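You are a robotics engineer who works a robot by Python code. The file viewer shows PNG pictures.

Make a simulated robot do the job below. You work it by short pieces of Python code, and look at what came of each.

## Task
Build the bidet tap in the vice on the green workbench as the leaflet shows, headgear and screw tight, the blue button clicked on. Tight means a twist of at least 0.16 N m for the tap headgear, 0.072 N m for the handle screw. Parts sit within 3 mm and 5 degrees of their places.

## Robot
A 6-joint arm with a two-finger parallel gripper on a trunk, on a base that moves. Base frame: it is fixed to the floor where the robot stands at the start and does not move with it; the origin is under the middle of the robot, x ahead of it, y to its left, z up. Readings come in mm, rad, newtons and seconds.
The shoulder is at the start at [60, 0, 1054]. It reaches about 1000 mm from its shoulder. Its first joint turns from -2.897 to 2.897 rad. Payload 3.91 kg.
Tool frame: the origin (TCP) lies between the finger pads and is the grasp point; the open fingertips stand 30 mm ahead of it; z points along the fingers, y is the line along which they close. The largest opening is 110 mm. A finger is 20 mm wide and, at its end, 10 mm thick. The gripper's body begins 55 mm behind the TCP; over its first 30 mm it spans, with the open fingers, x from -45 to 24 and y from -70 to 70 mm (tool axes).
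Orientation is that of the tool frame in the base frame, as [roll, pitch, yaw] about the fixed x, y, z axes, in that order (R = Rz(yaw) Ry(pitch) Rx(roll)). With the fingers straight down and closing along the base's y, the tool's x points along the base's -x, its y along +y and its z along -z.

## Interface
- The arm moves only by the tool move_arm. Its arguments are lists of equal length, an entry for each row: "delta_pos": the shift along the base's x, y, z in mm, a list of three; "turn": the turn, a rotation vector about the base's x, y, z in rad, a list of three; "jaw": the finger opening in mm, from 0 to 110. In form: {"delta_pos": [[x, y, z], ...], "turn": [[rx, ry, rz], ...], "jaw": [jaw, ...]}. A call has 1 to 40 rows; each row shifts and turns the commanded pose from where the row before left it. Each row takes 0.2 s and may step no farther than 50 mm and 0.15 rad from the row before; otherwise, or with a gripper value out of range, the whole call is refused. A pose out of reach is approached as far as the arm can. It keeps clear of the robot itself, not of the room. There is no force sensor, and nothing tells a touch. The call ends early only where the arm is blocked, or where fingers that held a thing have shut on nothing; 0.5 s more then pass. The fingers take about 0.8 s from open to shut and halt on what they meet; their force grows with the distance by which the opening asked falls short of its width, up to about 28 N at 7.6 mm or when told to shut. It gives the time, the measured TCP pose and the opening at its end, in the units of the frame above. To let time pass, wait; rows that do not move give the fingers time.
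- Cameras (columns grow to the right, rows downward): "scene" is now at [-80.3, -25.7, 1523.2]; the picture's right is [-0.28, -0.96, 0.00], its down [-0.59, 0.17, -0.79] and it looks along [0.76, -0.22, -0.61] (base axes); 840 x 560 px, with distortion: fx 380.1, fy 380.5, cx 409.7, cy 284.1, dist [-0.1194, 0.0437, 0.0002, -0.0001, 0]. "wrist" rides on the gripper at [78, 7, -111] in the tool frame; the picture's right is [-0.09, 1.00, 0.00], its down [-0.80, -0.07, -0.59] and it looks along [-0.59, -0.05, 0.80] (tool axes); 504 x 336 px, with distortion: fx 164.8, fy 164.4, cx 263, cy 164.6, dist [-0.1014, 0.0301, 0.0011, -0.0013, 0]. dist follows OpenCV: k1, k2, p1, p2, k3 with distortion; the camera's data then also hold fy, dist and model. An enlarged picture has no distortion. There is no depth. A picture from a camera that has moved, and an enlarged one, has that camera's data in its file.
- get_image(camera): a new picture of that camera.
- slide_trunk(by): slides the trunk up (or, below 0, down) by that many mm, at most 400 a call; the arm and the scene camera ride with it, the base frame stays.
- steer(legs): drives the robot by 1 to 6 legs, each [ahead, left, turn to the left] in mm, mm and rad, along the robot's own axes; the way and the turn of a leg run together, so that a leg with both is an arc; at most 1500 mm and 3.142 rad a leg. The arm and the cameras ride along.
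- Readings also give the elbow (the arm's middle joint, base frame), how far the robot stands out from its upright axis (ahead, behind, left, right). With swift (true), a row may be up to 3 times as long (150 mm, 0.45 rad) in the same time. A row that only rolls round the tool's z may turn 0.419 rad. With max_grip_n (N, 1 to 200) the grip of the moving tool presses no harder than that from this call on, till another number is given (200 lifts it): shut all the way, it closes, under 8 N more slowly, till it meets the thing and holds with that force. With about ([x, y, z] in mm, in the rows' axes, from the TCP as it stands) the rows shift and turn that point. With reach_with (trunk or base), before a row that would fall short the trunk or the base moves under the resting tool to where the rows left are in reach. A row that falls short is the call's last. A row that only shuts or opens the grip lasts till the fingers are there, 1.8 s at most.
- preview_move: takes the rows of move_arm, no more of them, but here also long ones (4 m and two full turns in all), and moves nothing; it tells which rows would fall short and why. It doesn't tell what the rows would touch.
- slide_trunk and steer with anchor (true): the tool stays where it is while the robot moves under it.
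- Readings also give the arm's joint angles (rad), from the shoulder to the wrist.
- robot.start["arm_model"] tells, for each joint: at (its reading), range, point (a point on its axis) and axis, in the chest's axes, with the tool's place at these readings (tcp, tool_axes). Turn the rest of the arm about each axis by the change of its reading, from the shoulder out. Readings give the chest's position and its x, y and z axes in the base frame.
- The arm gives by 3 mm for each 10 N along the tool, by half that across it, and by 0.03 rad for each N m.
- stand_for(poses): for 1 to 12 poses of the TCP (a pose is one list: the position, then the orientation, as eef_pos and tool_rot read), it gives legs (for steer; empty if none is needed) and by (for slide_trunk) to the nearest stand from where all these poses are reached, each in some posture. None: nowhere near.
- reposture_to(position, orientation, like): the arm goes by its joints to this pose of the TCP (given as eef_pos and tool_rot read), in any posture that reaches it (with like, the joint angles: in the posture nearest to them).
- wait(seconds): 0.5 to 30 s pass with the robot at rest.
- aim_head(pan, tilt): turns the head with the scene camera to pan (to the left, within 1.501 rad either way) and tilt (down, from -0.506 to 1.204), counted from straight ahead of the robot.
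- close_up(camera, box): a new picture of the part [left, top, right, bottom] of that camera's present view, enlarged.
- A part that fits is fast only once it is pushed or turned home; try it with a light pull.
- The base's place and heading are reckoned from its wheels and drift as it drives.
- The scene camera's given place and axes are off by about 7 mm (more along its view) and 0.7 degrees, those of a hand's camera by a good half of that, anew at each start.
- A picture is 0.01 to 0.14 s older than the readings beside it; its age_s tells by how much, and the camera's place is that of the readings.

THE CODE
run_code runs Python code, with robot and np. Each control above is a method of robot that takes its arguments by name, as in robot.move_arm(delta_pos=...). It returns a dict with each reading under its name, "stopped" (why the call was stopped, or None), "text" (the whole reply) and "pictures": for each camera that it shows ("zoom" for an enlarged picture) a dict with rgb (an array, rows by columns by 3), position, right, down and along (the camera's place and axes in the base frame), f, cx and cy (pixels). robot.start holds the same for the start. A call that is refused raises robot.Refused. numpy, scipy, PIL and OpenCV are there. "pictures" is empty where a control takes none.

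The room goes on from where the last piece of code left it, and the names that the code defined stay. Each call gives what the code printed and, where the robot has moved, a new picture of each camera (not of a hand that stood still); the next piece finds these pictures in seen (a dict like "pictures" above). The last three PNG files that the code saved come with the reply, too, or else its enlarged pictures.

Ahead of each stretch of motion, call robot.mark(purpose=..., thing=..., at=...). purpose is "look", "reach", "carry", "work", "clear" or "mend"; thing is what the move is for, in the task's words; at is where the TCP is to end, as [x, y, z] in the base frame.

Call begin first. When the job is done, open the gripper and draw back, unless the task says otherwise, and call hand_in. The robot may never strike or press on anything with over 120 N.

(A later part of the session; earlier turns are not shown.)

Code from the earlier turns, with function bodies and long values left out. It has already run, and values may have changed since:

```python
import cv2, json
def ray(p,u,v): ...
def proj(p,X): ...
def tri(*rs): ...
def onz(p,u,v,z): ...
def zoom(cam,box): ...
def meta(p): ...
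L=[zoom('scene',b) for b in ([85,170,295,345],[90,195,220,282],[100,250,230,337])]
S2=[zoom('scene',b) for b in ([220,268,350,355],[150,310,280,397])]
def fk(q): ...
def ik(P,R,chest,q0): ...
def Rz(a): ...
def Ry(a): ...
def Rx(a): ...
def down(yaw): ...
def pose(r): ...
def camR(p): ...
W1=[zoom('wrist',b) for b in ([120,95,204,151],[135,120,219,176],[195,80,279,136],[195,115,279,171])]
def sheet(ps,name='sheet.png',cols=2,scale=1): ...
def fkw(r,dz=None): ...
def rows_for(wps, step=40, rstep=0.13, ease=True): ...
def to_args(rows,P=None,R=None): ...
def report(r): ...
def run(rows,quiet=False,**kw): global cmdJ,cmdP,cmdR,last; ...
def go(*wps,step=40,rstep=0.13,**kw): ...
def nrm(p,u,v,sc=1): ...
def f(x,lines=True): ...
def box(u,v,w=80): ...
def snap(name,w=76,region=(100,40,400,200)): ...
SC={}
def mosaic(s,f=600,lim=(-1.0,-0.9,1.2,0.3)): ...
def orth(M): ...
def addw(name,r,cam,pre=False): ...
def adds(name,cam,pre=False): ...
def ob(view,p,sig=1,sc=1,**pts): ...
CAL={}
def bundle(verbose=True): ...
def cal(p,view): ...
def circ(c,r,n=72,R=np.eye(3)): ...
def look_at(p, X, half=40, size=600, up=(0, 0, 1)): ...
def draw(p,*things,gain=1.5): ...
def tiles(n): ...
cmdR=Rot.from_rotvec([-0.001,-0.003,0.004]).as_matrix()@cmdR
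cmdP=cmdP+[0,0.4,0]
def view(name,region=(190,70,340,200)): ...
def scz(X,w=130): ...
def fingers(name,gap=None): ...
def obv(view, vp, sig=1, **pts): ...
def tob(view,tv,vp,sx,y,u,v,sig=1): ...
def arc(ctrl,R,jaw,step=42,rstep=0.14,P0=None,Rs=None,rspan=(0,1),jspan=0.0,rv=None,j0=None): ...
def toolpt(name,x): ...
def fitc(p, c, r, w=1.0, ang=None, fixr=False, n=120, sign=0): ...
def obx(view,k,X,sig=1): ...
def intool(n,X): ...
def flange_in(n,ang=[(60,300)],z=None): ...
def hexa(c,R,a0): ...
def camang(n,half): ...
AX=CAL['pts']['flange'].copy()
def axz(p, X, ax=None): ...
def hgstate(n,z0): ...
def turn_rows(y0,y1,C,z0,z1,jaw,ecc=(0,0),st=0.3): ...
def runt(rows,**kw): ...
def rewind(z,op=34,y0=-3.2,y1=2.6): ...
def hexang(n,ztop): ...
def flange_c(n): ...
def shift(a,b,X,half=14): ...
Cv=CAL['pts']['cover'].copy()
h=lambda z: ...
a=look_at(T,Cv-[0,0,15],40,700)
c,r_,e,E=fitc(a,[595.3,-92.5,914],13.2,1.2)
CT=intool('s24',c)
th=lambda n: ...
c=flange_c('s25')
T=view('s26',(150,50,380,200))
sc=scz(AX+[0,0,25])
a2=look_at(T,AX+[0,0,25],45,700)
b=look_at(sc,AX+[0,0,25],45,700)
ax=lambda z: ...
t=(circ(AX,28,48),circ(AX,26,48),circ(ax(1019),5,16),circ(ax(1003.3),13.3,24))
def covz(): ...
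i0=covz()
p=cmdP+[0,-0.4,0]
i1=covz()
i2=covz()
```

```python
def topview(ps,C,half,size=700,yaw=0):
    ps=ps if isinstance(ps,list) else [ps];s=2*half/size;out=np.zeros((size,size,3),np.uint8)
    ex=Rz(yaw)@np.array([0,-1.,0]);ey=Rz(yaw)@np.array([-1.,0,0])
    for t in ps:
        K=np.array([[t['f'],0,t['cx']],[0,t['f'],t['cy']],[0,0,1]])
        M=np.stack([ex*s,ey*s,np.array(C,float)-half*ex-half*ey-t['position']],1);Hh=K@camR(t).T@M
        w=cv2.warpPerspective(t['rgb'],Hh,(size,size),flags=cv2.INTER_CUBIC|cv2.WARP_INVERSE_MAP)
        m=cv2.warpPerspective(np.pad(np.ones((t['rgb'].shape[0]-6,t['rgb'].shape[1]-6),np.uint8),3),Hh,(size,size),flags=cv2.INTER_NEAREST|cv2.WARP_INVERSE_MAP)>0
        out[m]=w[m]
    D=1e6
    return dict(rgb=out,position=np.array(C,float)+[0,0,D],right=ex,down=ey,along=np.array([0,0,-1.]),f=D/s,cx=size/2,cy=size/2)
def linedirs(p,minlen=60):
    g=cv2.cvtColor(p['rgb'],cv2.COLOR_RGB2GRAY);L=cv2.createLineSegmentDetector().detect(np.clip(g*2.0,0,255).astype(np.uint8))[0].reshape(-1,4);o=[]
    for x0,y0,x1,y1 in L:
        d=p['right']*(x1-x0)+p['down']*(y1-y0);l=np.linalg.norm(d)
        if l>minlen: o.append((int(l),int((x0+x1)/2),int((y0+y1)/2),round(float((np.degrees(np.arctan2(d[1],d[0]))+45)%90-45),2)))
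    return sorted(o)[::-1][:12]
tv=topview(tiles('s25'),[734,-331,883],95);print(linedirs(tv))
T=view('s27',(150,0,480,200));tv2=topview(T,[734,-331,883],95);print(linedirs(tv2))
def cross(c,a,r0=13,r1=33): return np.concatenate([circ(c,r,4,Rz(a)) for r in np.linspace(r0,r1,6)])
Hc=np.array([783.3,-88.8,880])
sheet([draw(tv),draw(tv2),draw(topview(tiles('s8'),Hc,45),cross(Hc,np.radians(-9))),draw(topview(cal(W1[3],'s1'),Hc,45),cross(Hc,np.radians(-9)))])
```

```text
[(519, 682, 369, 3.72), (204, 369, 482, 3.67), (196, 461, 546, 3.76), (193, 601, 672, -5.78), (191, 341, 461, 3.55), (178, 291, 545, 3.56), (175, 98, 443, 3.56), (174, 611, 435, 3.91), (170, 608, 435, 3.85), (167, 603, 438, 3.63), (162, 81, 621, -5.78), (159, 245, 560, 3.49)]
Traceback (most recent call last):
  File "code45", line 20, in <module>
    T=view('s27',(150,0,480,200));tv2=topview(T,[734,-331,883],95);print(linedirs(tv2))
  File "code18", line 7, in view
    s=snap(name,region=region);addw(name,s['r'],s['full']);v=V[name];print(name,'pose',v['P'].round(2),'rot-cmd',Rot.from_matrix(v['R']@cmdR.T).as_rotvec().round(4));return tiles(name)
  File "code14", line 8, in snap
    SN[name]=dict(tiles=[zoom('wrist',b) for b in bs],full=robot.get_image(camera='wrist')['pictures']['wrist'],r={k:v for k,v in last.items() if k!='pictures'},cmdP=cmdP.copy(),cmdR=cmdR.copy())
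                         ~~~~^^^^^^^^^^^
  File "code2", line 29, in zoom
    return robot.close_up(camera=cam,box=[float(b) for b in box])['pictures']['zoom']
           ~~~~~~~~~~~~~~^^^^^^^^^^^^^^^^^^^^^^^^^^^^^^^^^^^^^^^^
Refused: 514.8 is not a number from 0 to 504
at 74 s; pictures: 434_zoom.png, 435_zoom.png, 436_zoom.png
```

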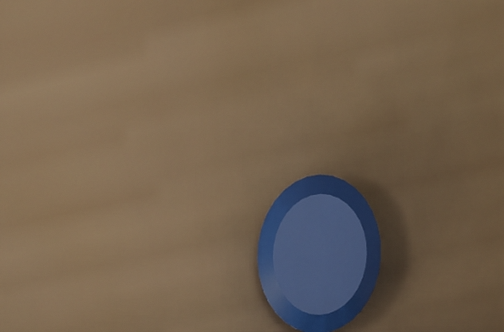

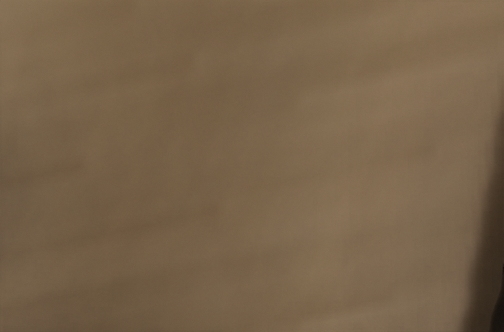

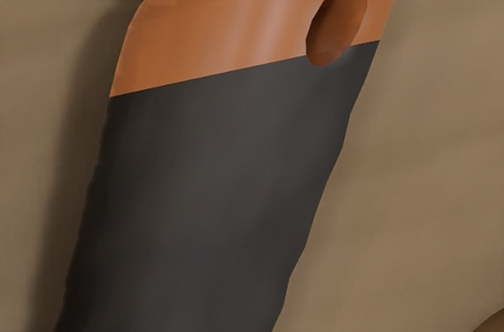

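```python
def zoom(cam,box):
    W,Hh=(504,336) if cam=='wrist' else (840,560);b=np.array(box,float)
    b[[0,2]]+=max(0,-b[0])-max(0,b[2]-W);b[[1,3]]+=max(0,-b[1])-max(0,b[3]-Hh)
    b=np.clip(b,0,[W,Hh,W,Hh])
    return robot.close_up(camera=cam,box=[float(x) for x in b])['pictures']['zoom']
T=view('s27',(150,0,480,200));tv2=topview(T,[734,-331,883],95);print(linedirs(tv2))
def cross(c,a,r0=13,r1=33): return np.concatenate([circ(c,r,4,Rz(a)) for r in np.linspace(r0,r1,6)])
Hc=np.array([783.3,-88.8,880])
sheet([draw(tv),draw(topview(T,Hc,45),cross(Hc,np.radians(-9))),draw(topview(tiles('s8'),Hc,45),cross(Hc,np.radians(-9))),draw(topview(cal(W1[3],'s1'),Hc,45),cross(Hc,np.radians(-9)))])
```

```text
s27 pose [ 734.66 -330.69  996.95] rot-cmd [ 0.001  0.007 -0.011]
[(542, 682, 409, 3.61), (177, 610, 430, 3.54), (167, 614, 438, 3.57), (149, 97, 418, 3.71), (140, 471, 544, 3.67), (136, 321, 496, 3.33), (135, 306, 433, -5.69), (133, 604, 408, 3.56), (122, 304, 445, 3.63), (121, 308, 556, 3.44), (121, 302, 450, 3.58), (116, 549, 400, -14.41)]
at 74 s; pictures: sheet.png
```

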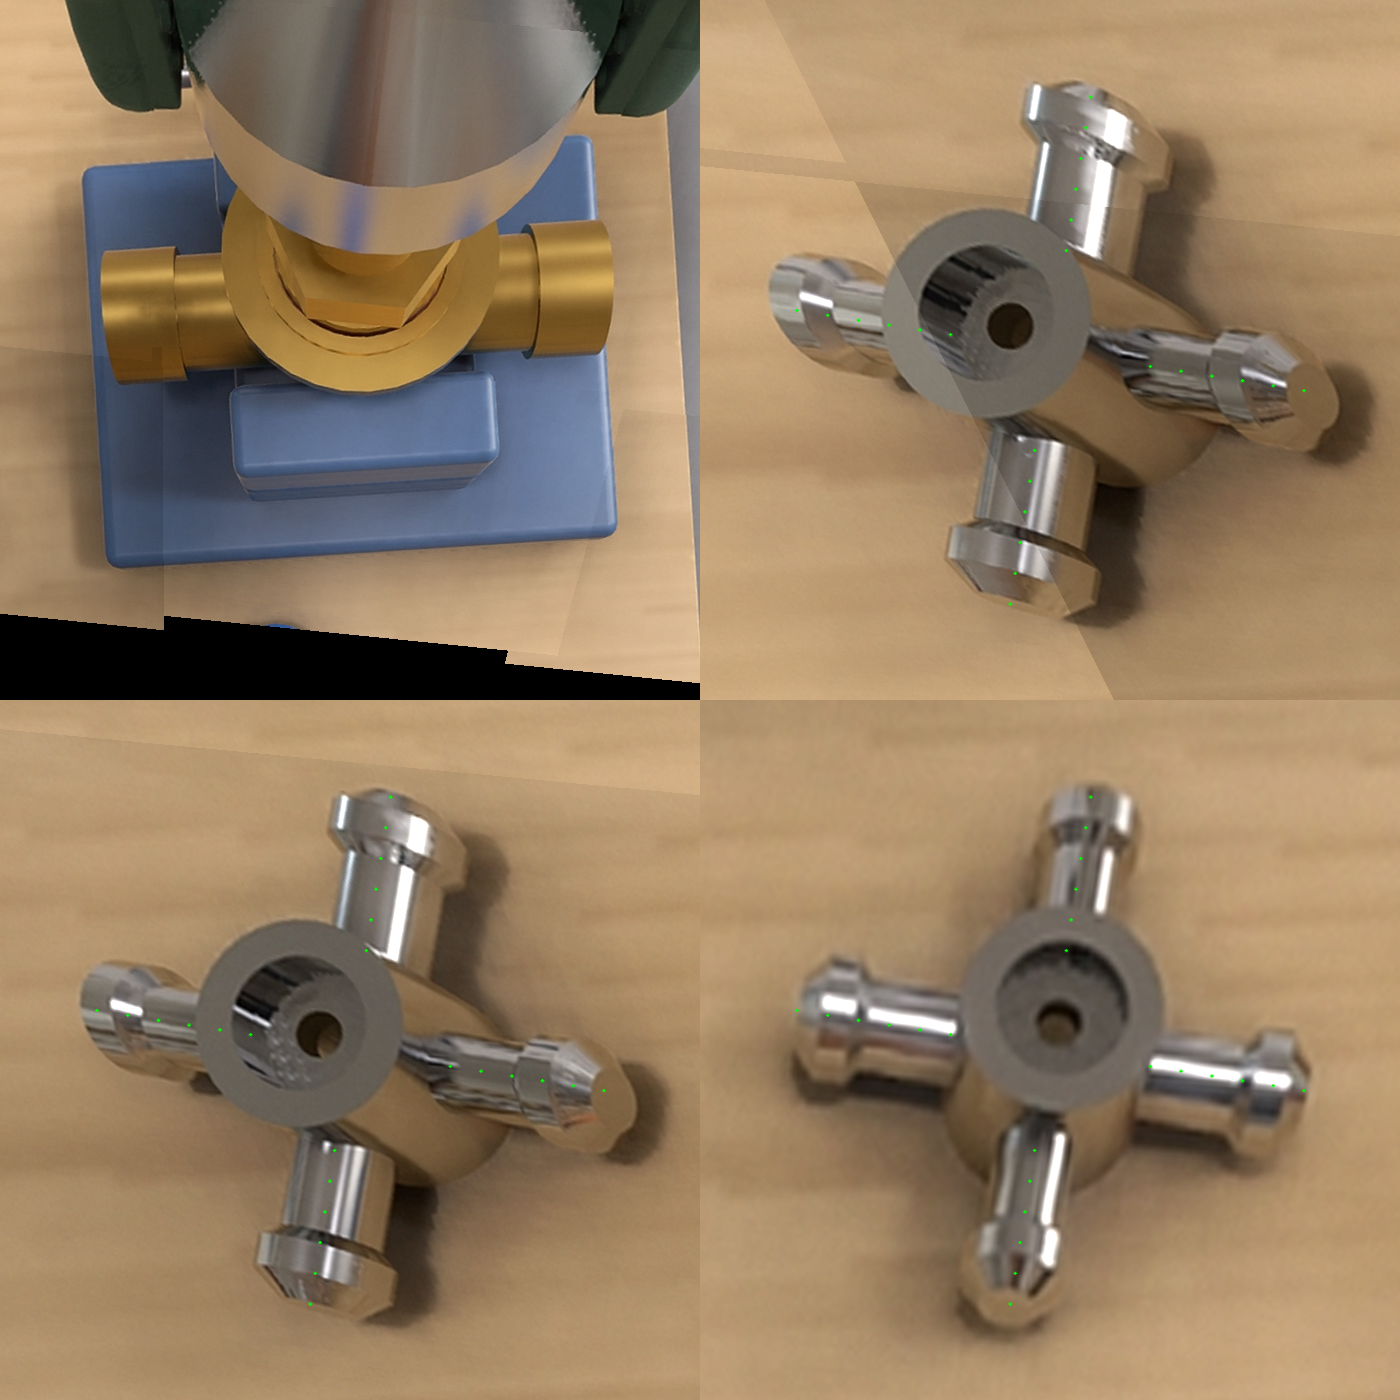

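```python
l0=cal(L[0],'c2');print('leaflet bottom',onz(l0,247,549,871),onz(l0,728,347,871))
r=go(([736.5,-331.5,993.3],down(0),0))
p=cmdP.copy()
robot.mark(purpose='clear',thing='cover',at=[736,-331,1050])
r=run([(p,cmdR,68),(p+[0,0,20],cmdR,68),(p+[0,0,52],cmdR,68)])
robot.mark(purpose='reach',thing='handle',at=[783,-89,904])
yh=np.radians(-54)+0.004
r=run(arc([[738,-325,1090],[784,-110,1060],[784.6,-88.6,935]],down(yh),52,jspan=0.3,rspan=(0.1,0.95)))
T=view('s28',(130,30,400,200));i0=covz()
Hd=np.array([783.3,-88.8,888.2])
a=look_at(T,Hd,20,600);c,r_,e,E=fitc(a,Hd,13,1.5);print(c,r_,e);obx('s28','handle',c,0.7)
sheet([draw(look_at(T,Hc,48,700),fingers('s28'),circ(c,13,24)),draw(topview(T,Hc,45),cross([c[0],c[1],880],np.radians(-9))),i0],cols=3)
```

```text
leaflet bottom [858.354  15.213 871.   ] [ 886.796 -408.329  871.   ]
t 75.0 stop None | cmd [ 736.5 -331.5  993.3] read-cmd [-0.8  1.5  1.1] fk-cmd [-2.4  0.4  2.6] rot fk-cmd [ 0.     0.005 -0.011] rot read-cmd [-0.001  0.007 -0.011] gap 51.8 q [0.318, 0.843, 0.0, 1.098, -0.002, 1.206, -0.304] trunk 71.0
t 76.5 stop None | cmd [ 736.5 -331.5 1045.3] read-cmd [ 0.9 -0.1  0.6] fk-cmd [-1.9  0.2  2.8] rot fk-cmd [ 0.001  0.007 -0.011] rot read-cmd [ 0.001  0.009 -0.011] gap 67.7 q [0.318, 0.791, 0.0, 1.035, -0.002, 1.323, -0.304] trunk 71.0
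t 79.2 stop None | cmd [784.6 -88.6 935. ] read-cmd [-0.7  0.8  0.3] fk-cmd [-2.2  0.1  2.3] rot fk-cmd [ 0.002  0.007 -0.005] rot read-cmd [ 0.002  0.009 -0.003] gap 53.6 q [-0.093, 0.908, 0.0, 1.161, 0.003, 1.08, 1.037] trunk 71.0
s28 pose [783.   -88.14 936.61] rot-cmd [ 0.003  0.008 -0.004]
cover top (np.float64(1004.65), 0.17) 0.18
[782.632 -88.564 888.2  ] 12.909361511215517 0.02900890581707749
at 79 s; pictures: scene, wrist
```

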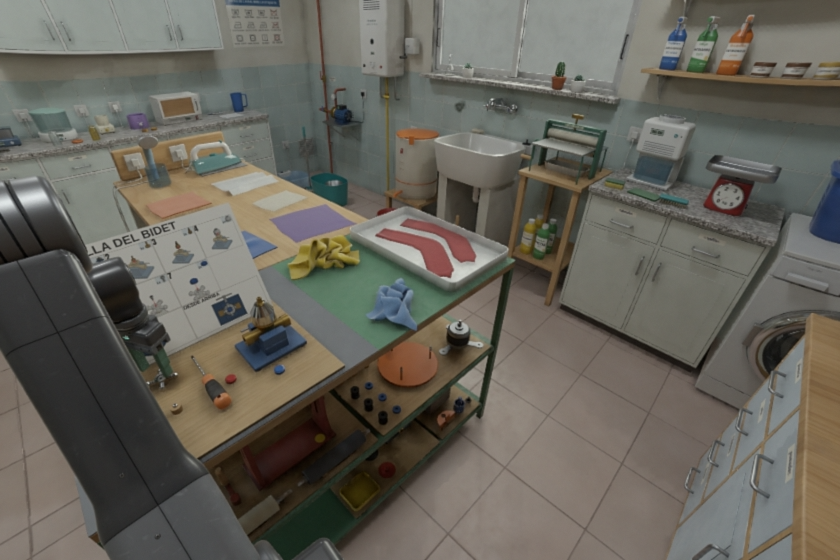

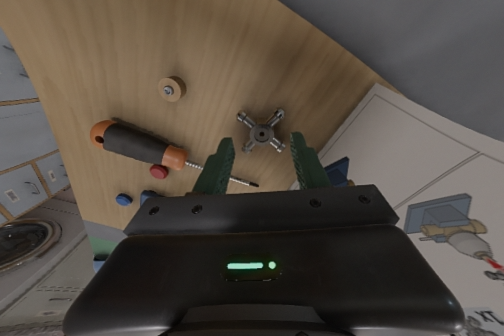

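```python
T=view('s28',(70,30,400,220))
sheet([draw(look_at(T,Hc,48,600),fingers('s28'),circ(c,13,24)),draw(topview(T,Hc,45,600),cross([c[0],c[1],880],np.radians(-9))),i0],cols=3)
SC['s28']=[scz([720,-170,880]),scz([720,-100,880])]
```

```text
s28 pose [783.   -88.14 936.61] rot-cmd [ 0.003  0.008 -0.004]
at 79 s; pictures: sheet.png
```

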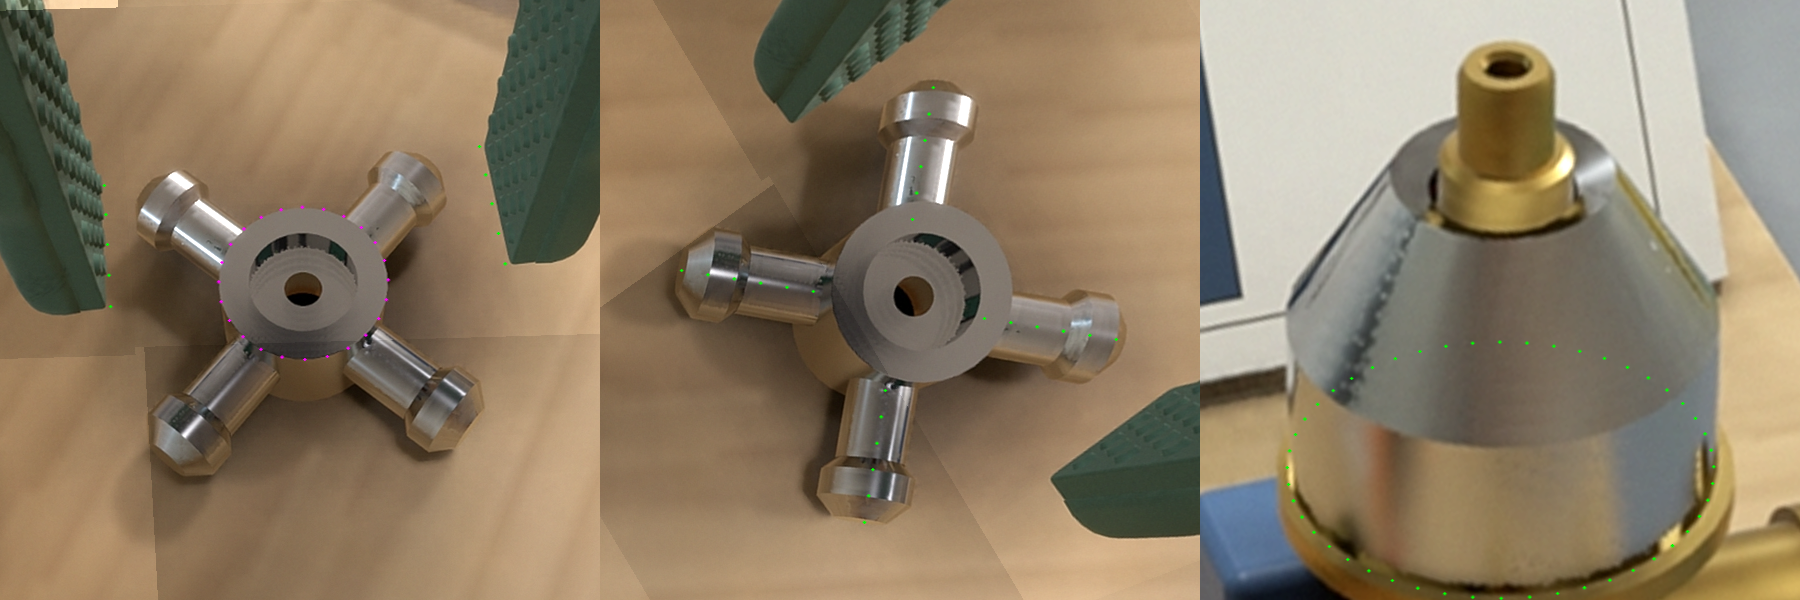

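```python
p=np.array([784.3,-89.1,903.])
r=go((p,cmdR,48,11),(p,cmdR,0),max_grip_n=28)
T=view('s29',(70,30,400,220))
a=look_at(T,Hd,20,600);c,r_,e,E=fitc(a,Hd,13,1.5);print(c,r_,e,intool('s29',c))
sc=scz(Hc)
sheet([draw(look_at(T,Hc,40,600),fingers('s29'),circ(c,13,24)),draw(topview(T,Hc,45,600),cross([c[0],c[1],880],np.radians(-9))),draw(look_at(sc,Hc,45,600),fingers('s29'),circ(c,13,24))],cols=3)
```

```text
t 81.0 stop None | cmd [784.3 -89.1 903. ] read-cmd [-0.2  0.4  0.7] fk-cmd [-1.5 -0.3  3.3] rot fk-cmd [ 0.005 -0.005 -0.004] rot read-cmd [ 0.003  0.001 -0.005] gap 32.5 q [-0.091, 0.949, 0.0, 1.183, 0.005, 1.005, 1.033] trunk 71.0
s29 pose [783.3  -88.95 905.26] rot-cmd [ 0.004 -0.002 -0.004]
[783.337 -89.126 888.2  ] 12.999048893124277 0.03703856688895435 [-0.199 -0.141 17.063]
at 81 s; pictures: scene, wrist, sheet.png
```

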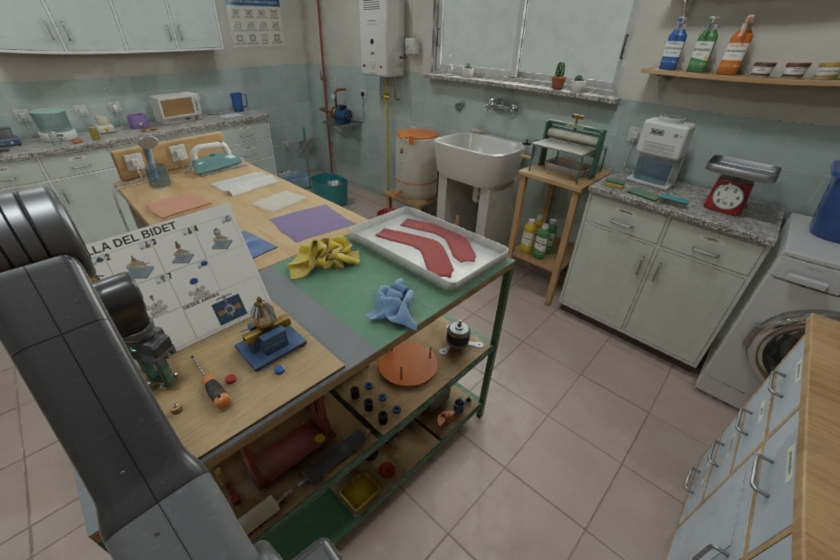

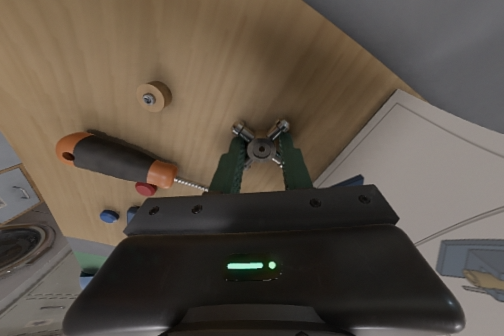

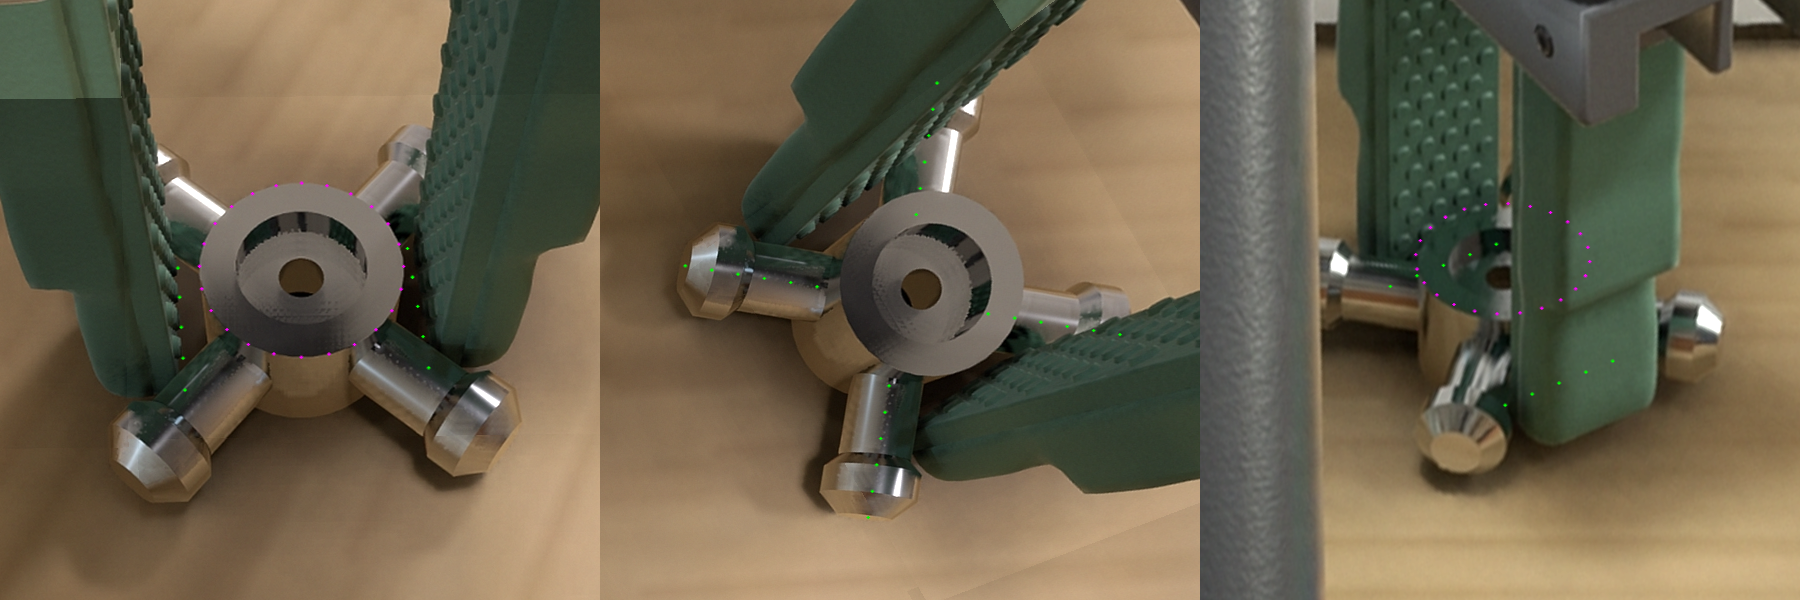

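```python
HT=np.array([-0.1,-0.05,17.06])
yp=np.radians(3.6-45)+0.005
robot.mark(purpose='carry',thing='handle',at=[734,-331,1042])
r=run(arc([[783,-90,1070],[745,-270,1105],[735.0,-331,1062]],down(yp),0,rspan=(0.1,0.9)))
T=view('s30',(150,50,380,200));sc=scz(AX+[0,0,55])
c=flange_c('s30');print(c-AX,toolpt('s30',HT+[0,0,18])-c)
a=look_at(T,ax(1020),40,750);b=look_at(sc,ax(1020),45,750)
th=lambda n:(np.r_[circ(AX,28,48),circ(ax(1003),13.3,24),circ(ax(1006.5),6,16)],fingers(n),toolpt(n,np.r_[circ(HT,13,24),circ(HT+[0,0,18],12,24)]),circ(ax(1019),5,16))
sheet([draw(a,*th('s30')),draw(b,*th('s30'))])
```

```text
t 84.0 stop None | cmd [ 735. -331. 1062.] read-cmd [-0.7 -1.7  0.8] fk-cmd [-3.2 -0.5  2.6] rot fk-cmd [ 0.004  0.004 -0.007] rot read-cmd [ 0.005  0.003 -0.006] gap 32.3 q [0.321, 0.77, 0.0, 1.023, 0.002, 1.354, 0.405] trunk 71.0
s30 pose [ 732.65 -331.76 1063.92] rot-cmd [ 0.004  0.004 -0.007]
[0.05  0.253 0.   ] [-1.175 -1.313 68.856]
at 84 s; pictures: scene, wrist, sheet.png
```

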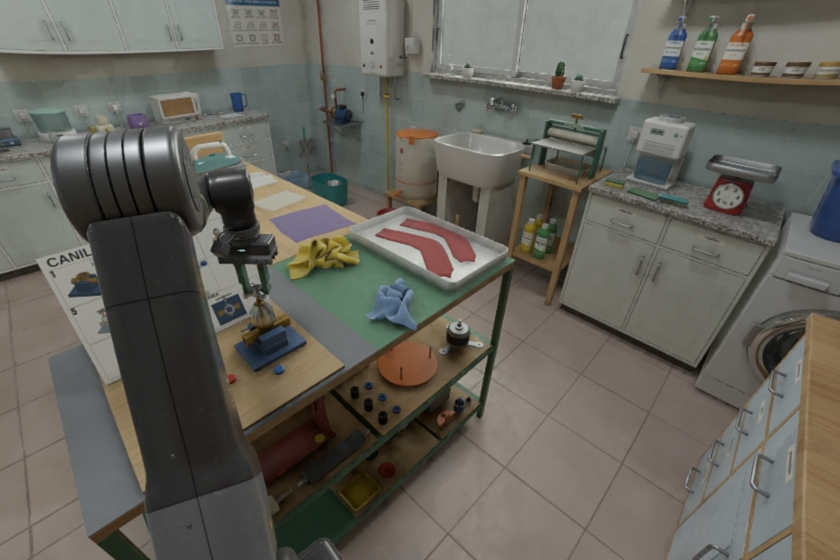

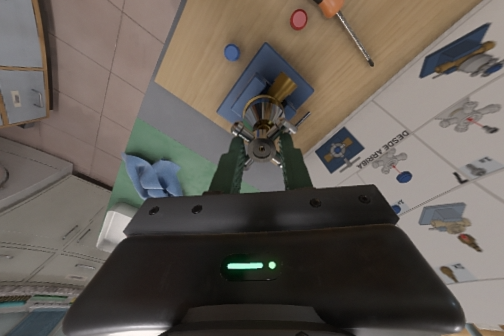

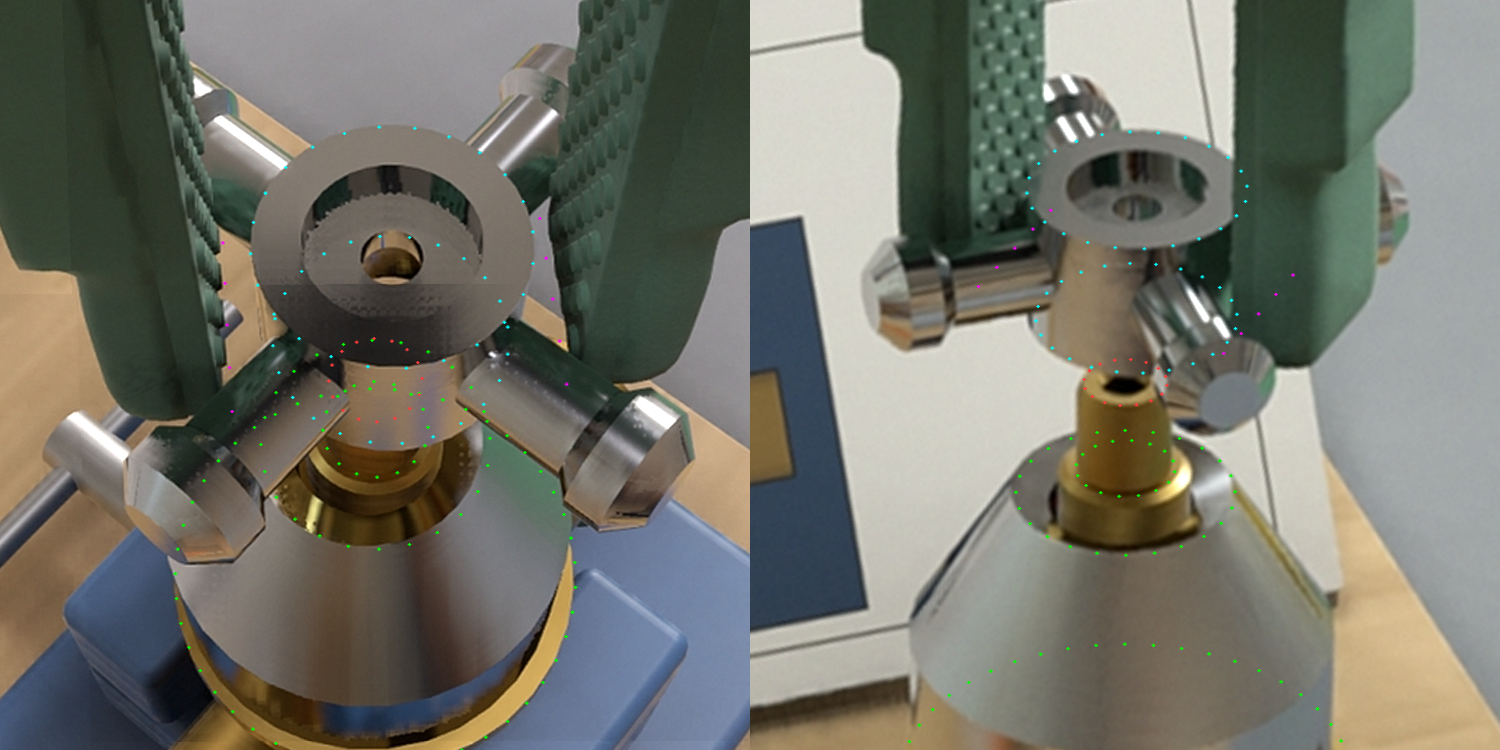

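```python
r=go((cmdP+[1.0,1.1,-7],cmdR,0,4))
T=view('s31');sc=scz(AX+[0,0,55])
c=flange_c('s31');print(c-AX,toolpt('s31',HT+[0,0,18])-c)
a=look_at(T,ax(1020),40,750);b=look_at(sc,ax(1020),45,750)
sheet([draw(a,*th('s31')),draw(b,*th('s31'))])
```

```text
t 84.9 stop None | cmd [ 736.  -329.9 1055. ] read-cmd [-1.2 -0.1  1.6] fk-cmd [-2.7 -0.2  2.4] rot fk-cmd [ 0.004  0.004 -0.007] rot read-cmd [ 0.005  0.003 -0.006] gap 32.3 q [0.318, 0.778, 0.0, 1.03, 0.002, 1.339, 0.408] trunk 71.0
s31 pose [ 733.95 -330.16 1057.11] rot-cmd [ 0.004  0.004 -0.007]
[-0.01  -0.184  0.   ] [ 0.182  0.736 62.053]
at 85 s; pictures: scene, wrist, sheet.png
```

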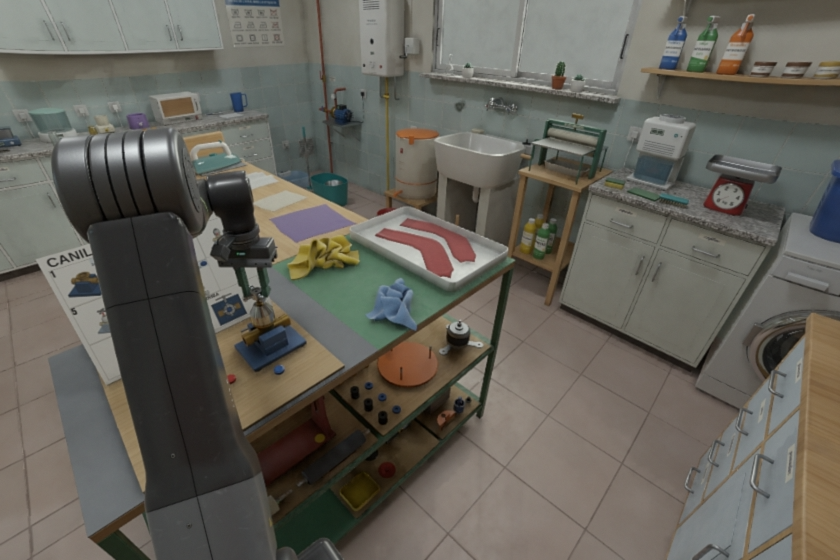

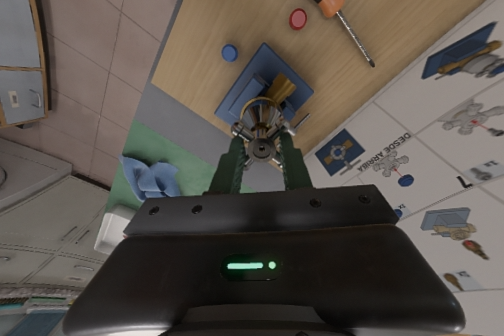

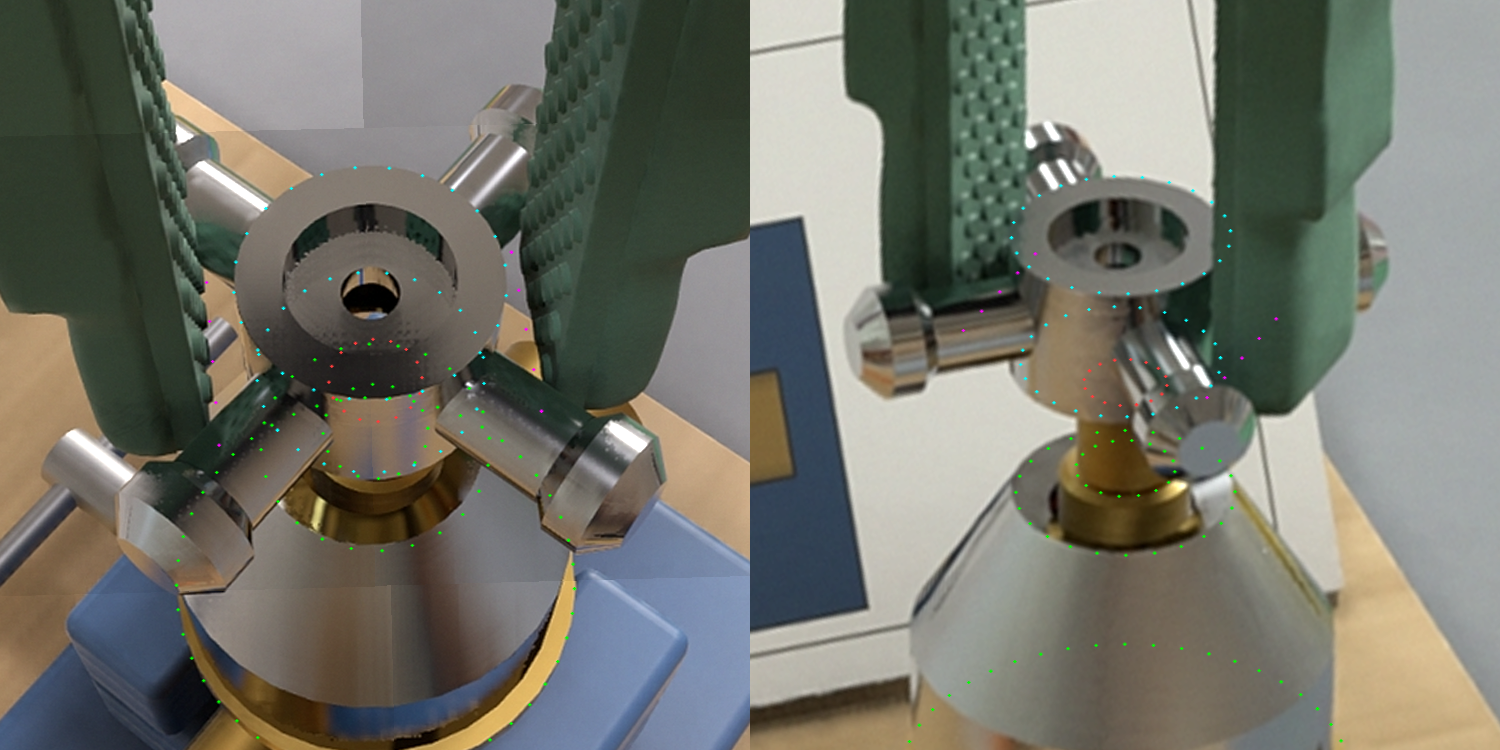

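```python
p=cmdP+[-0.2,-0.6,0]
robot.mark(purpose='work',thing='handle',at=[734,-331,1041])
r=go(([p[0],p[1],1053],cmdR,0),([p[0],p[1],1037],cmdR,0,3.2))
def hstate(n):
    T=view(n);sc=scz(AX+[0,0,55])
    X=toolpt(n,HT);a=look_at(T,X,18,500);c,r_,e,E=fitc(a,X,13,1.5);print('hub top wrist',c.round(2),round(r_,2),'in tool',intool(n,c).round(2),'on axis',axz(a,c))
    b=look_at(sc,X,18,500);c,r_,e,E=fitc(b,X,8.3,1.5);print('hub top scene',axz(b,c),round(r_,2),round(e,2))
    a=look_at(T,ax(1020),40,750);b=look_at(sc,ax(1020),45,750)
    return [draw(a,*th(n)),draw(b,*th(n))]
sheet(hstate('s32'))
```

```text
t 86.3 stop None | cmd [ 735.8 -330.5 1037. ] read-cmd [-1.1 -0.3  4.2] fk-cmd [-2.8 -0.1  4.9] rot fk-cmd [ 0.004  0.004 -0.008] rot read-cmd [ 0.003  0.006 -0.007] gap 32.3 q [0.319, 0.792, 0.0, 1.051, 0.002, 1.304, 0.408] trunk 71.0
s32 pose [ 733.58 -330.9  1041.59] rot-cmd [ 0.003  0.004 -0.008]
hub top wrist [ 733.6  -331.04 1024.53] 12.97 in tool [-0.2  -0.09 17.06] on axis (np.float64(1024.91), -0.3)
hub top scene (np.float64(1024.73), 0.27) 8.39 0.06
at 86 s; pictures: scene, wrist, sheet.png
```

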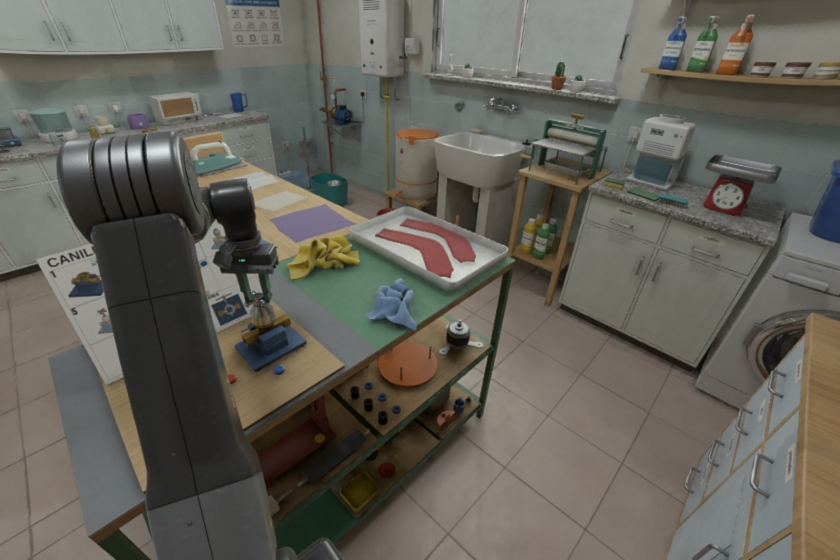

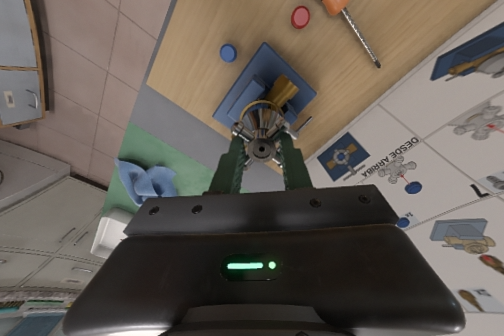

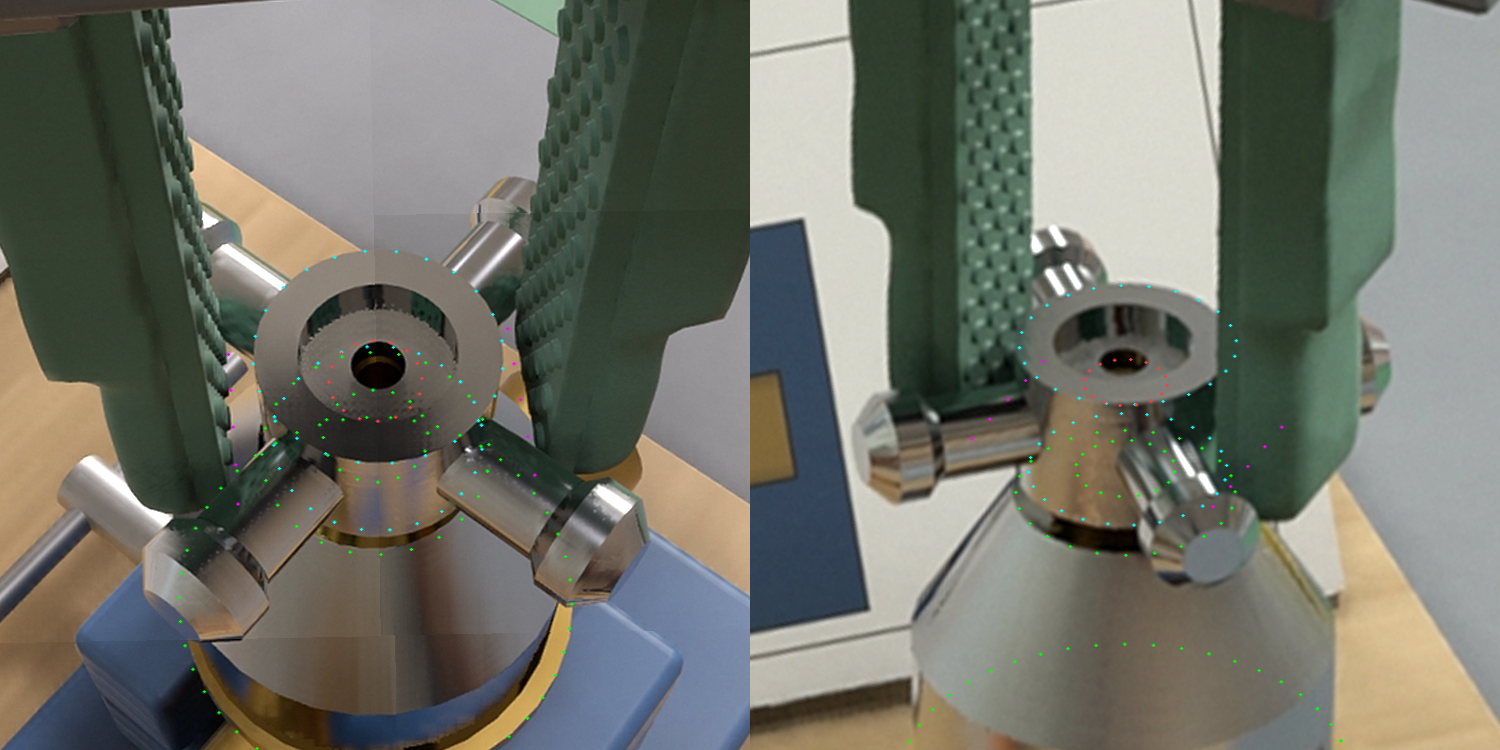

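```python
r=go(([p[0],p[1],1033.5],cmdR,0,2));i1=hstate('s33')
r=go(([p[0],p[1],1041.6],cmdR,0,3));i2=hstate('s34')
tv=topview(tiles('s34'),ax(1016.5),45,750)
sheet([i2[1],draw(tv,cross(ax(1016.5),np.radians(3.6)))])
```

```text
t 86.9 stop None | cmd [ 735.8 -330.5 1033.5] read-cmd [-1.2 -0.2  7.7] fk-cmd [-2.  -0.5  7.4] rot fk-cmd [-0.001  0.003 -0.008] rot read-cmd [ 0.     0.003 -0.006] gap 32.3 q [0.318, 0.794, 0.0, 1.051, -0.002, 1.3, 0.41] trunk 71.0
s33 pose [ 734.05 -331.01 1041.15] rot-cmd [-0.001  0.003 -0.007]
hub top wrist [ 734.09 -331.23 1024.09] 12.98 in tool [-0.21 -0.1  17.06] on axis (np.float64(1025.23), -0.06)
hub top scene (np.float64(1024.6), 0.21) 8.4 0.05
t 87.9 stop None | cmd [ 735.8 -330.5 1041.6] read-cmd [-0.1  0.5 -1. ] fk-cmd [-2.1 -0.3  2.2] rot fk-cmd [ 0.003  0.002 -0.008] rot read-cmd [ 0.004  0.006 -0.007] gap 32.3 q [0.319, 0.791, 0.0, 1.047, 0.002, 1.307, 0.408] trunk 71.0
s34 pose [ 734.33 -330.62 1042.88] rot-cmd [ 0.004  0.003 -0.008]
hub top wrist [ 734.37 -330.75 1025.82] 12.97 in tool [-0.2  -0.08 17.06] on axis (np.float64(1026.7), 0.47)
hub top scene (np.float64(1025.89), 0.41) 8.39 0.06
at 88 s; pictures: scene, wrist, sheet.png
```

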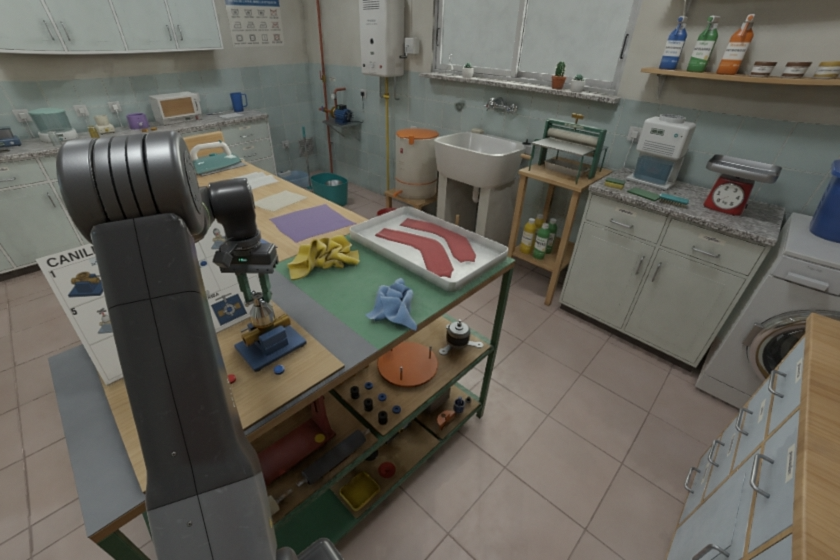

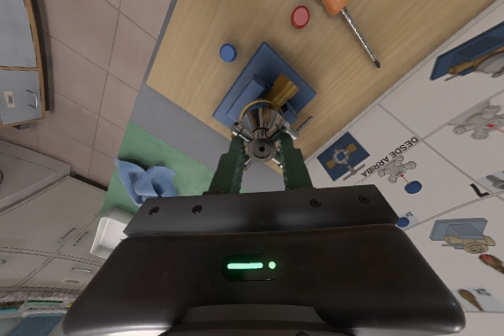

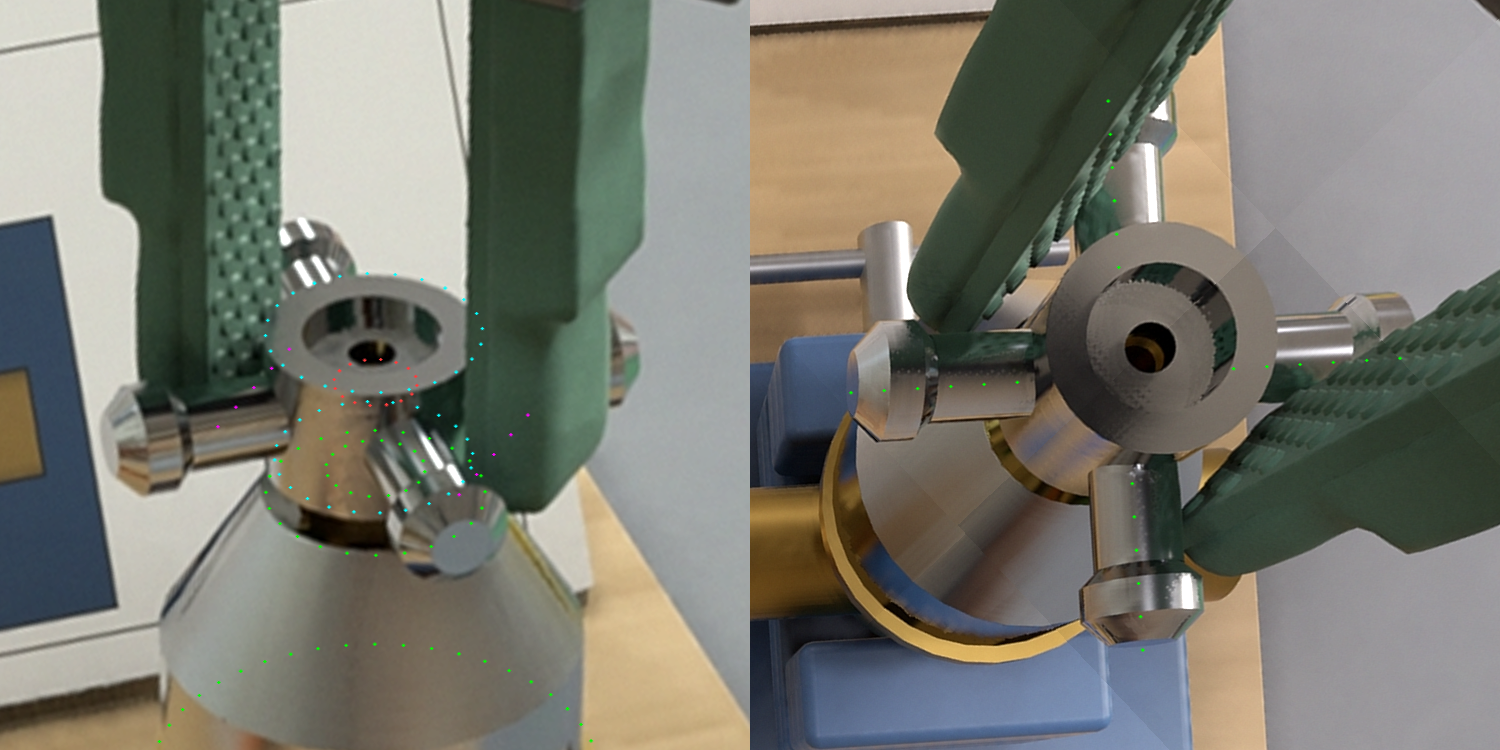

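```python
Sw=CAL['pts']['screw'].copy();h=lambda z:[Sw[0],Sw[1],z]
ims=[]
for pp in (tiles('s29'),tiles('s28'),tiles('s23'),tiles('s27'),SC['s28'][1],cal(S2[1],'c2')):
    a=look_at(pp,Sw-[0,0,5],15,600);ims.append(draw(a,circ(Sw,3.5,16),circ(h(883.5),4.5,16),circ(h(883),11,24),circ(h(870),11,24)))
sheet(ims,cols=3)
Dc=np.array([728,-171,882.])
sheet([draw(topview(pp,Dc,105,900))[:,250:650] for pp in (tiles('s2'),tiles('s8'),tiles('s28'),SC['s28'][0])],'b.png',cols=4)
```

```text
at 88 s; pictures: sheet.png, b.png
```

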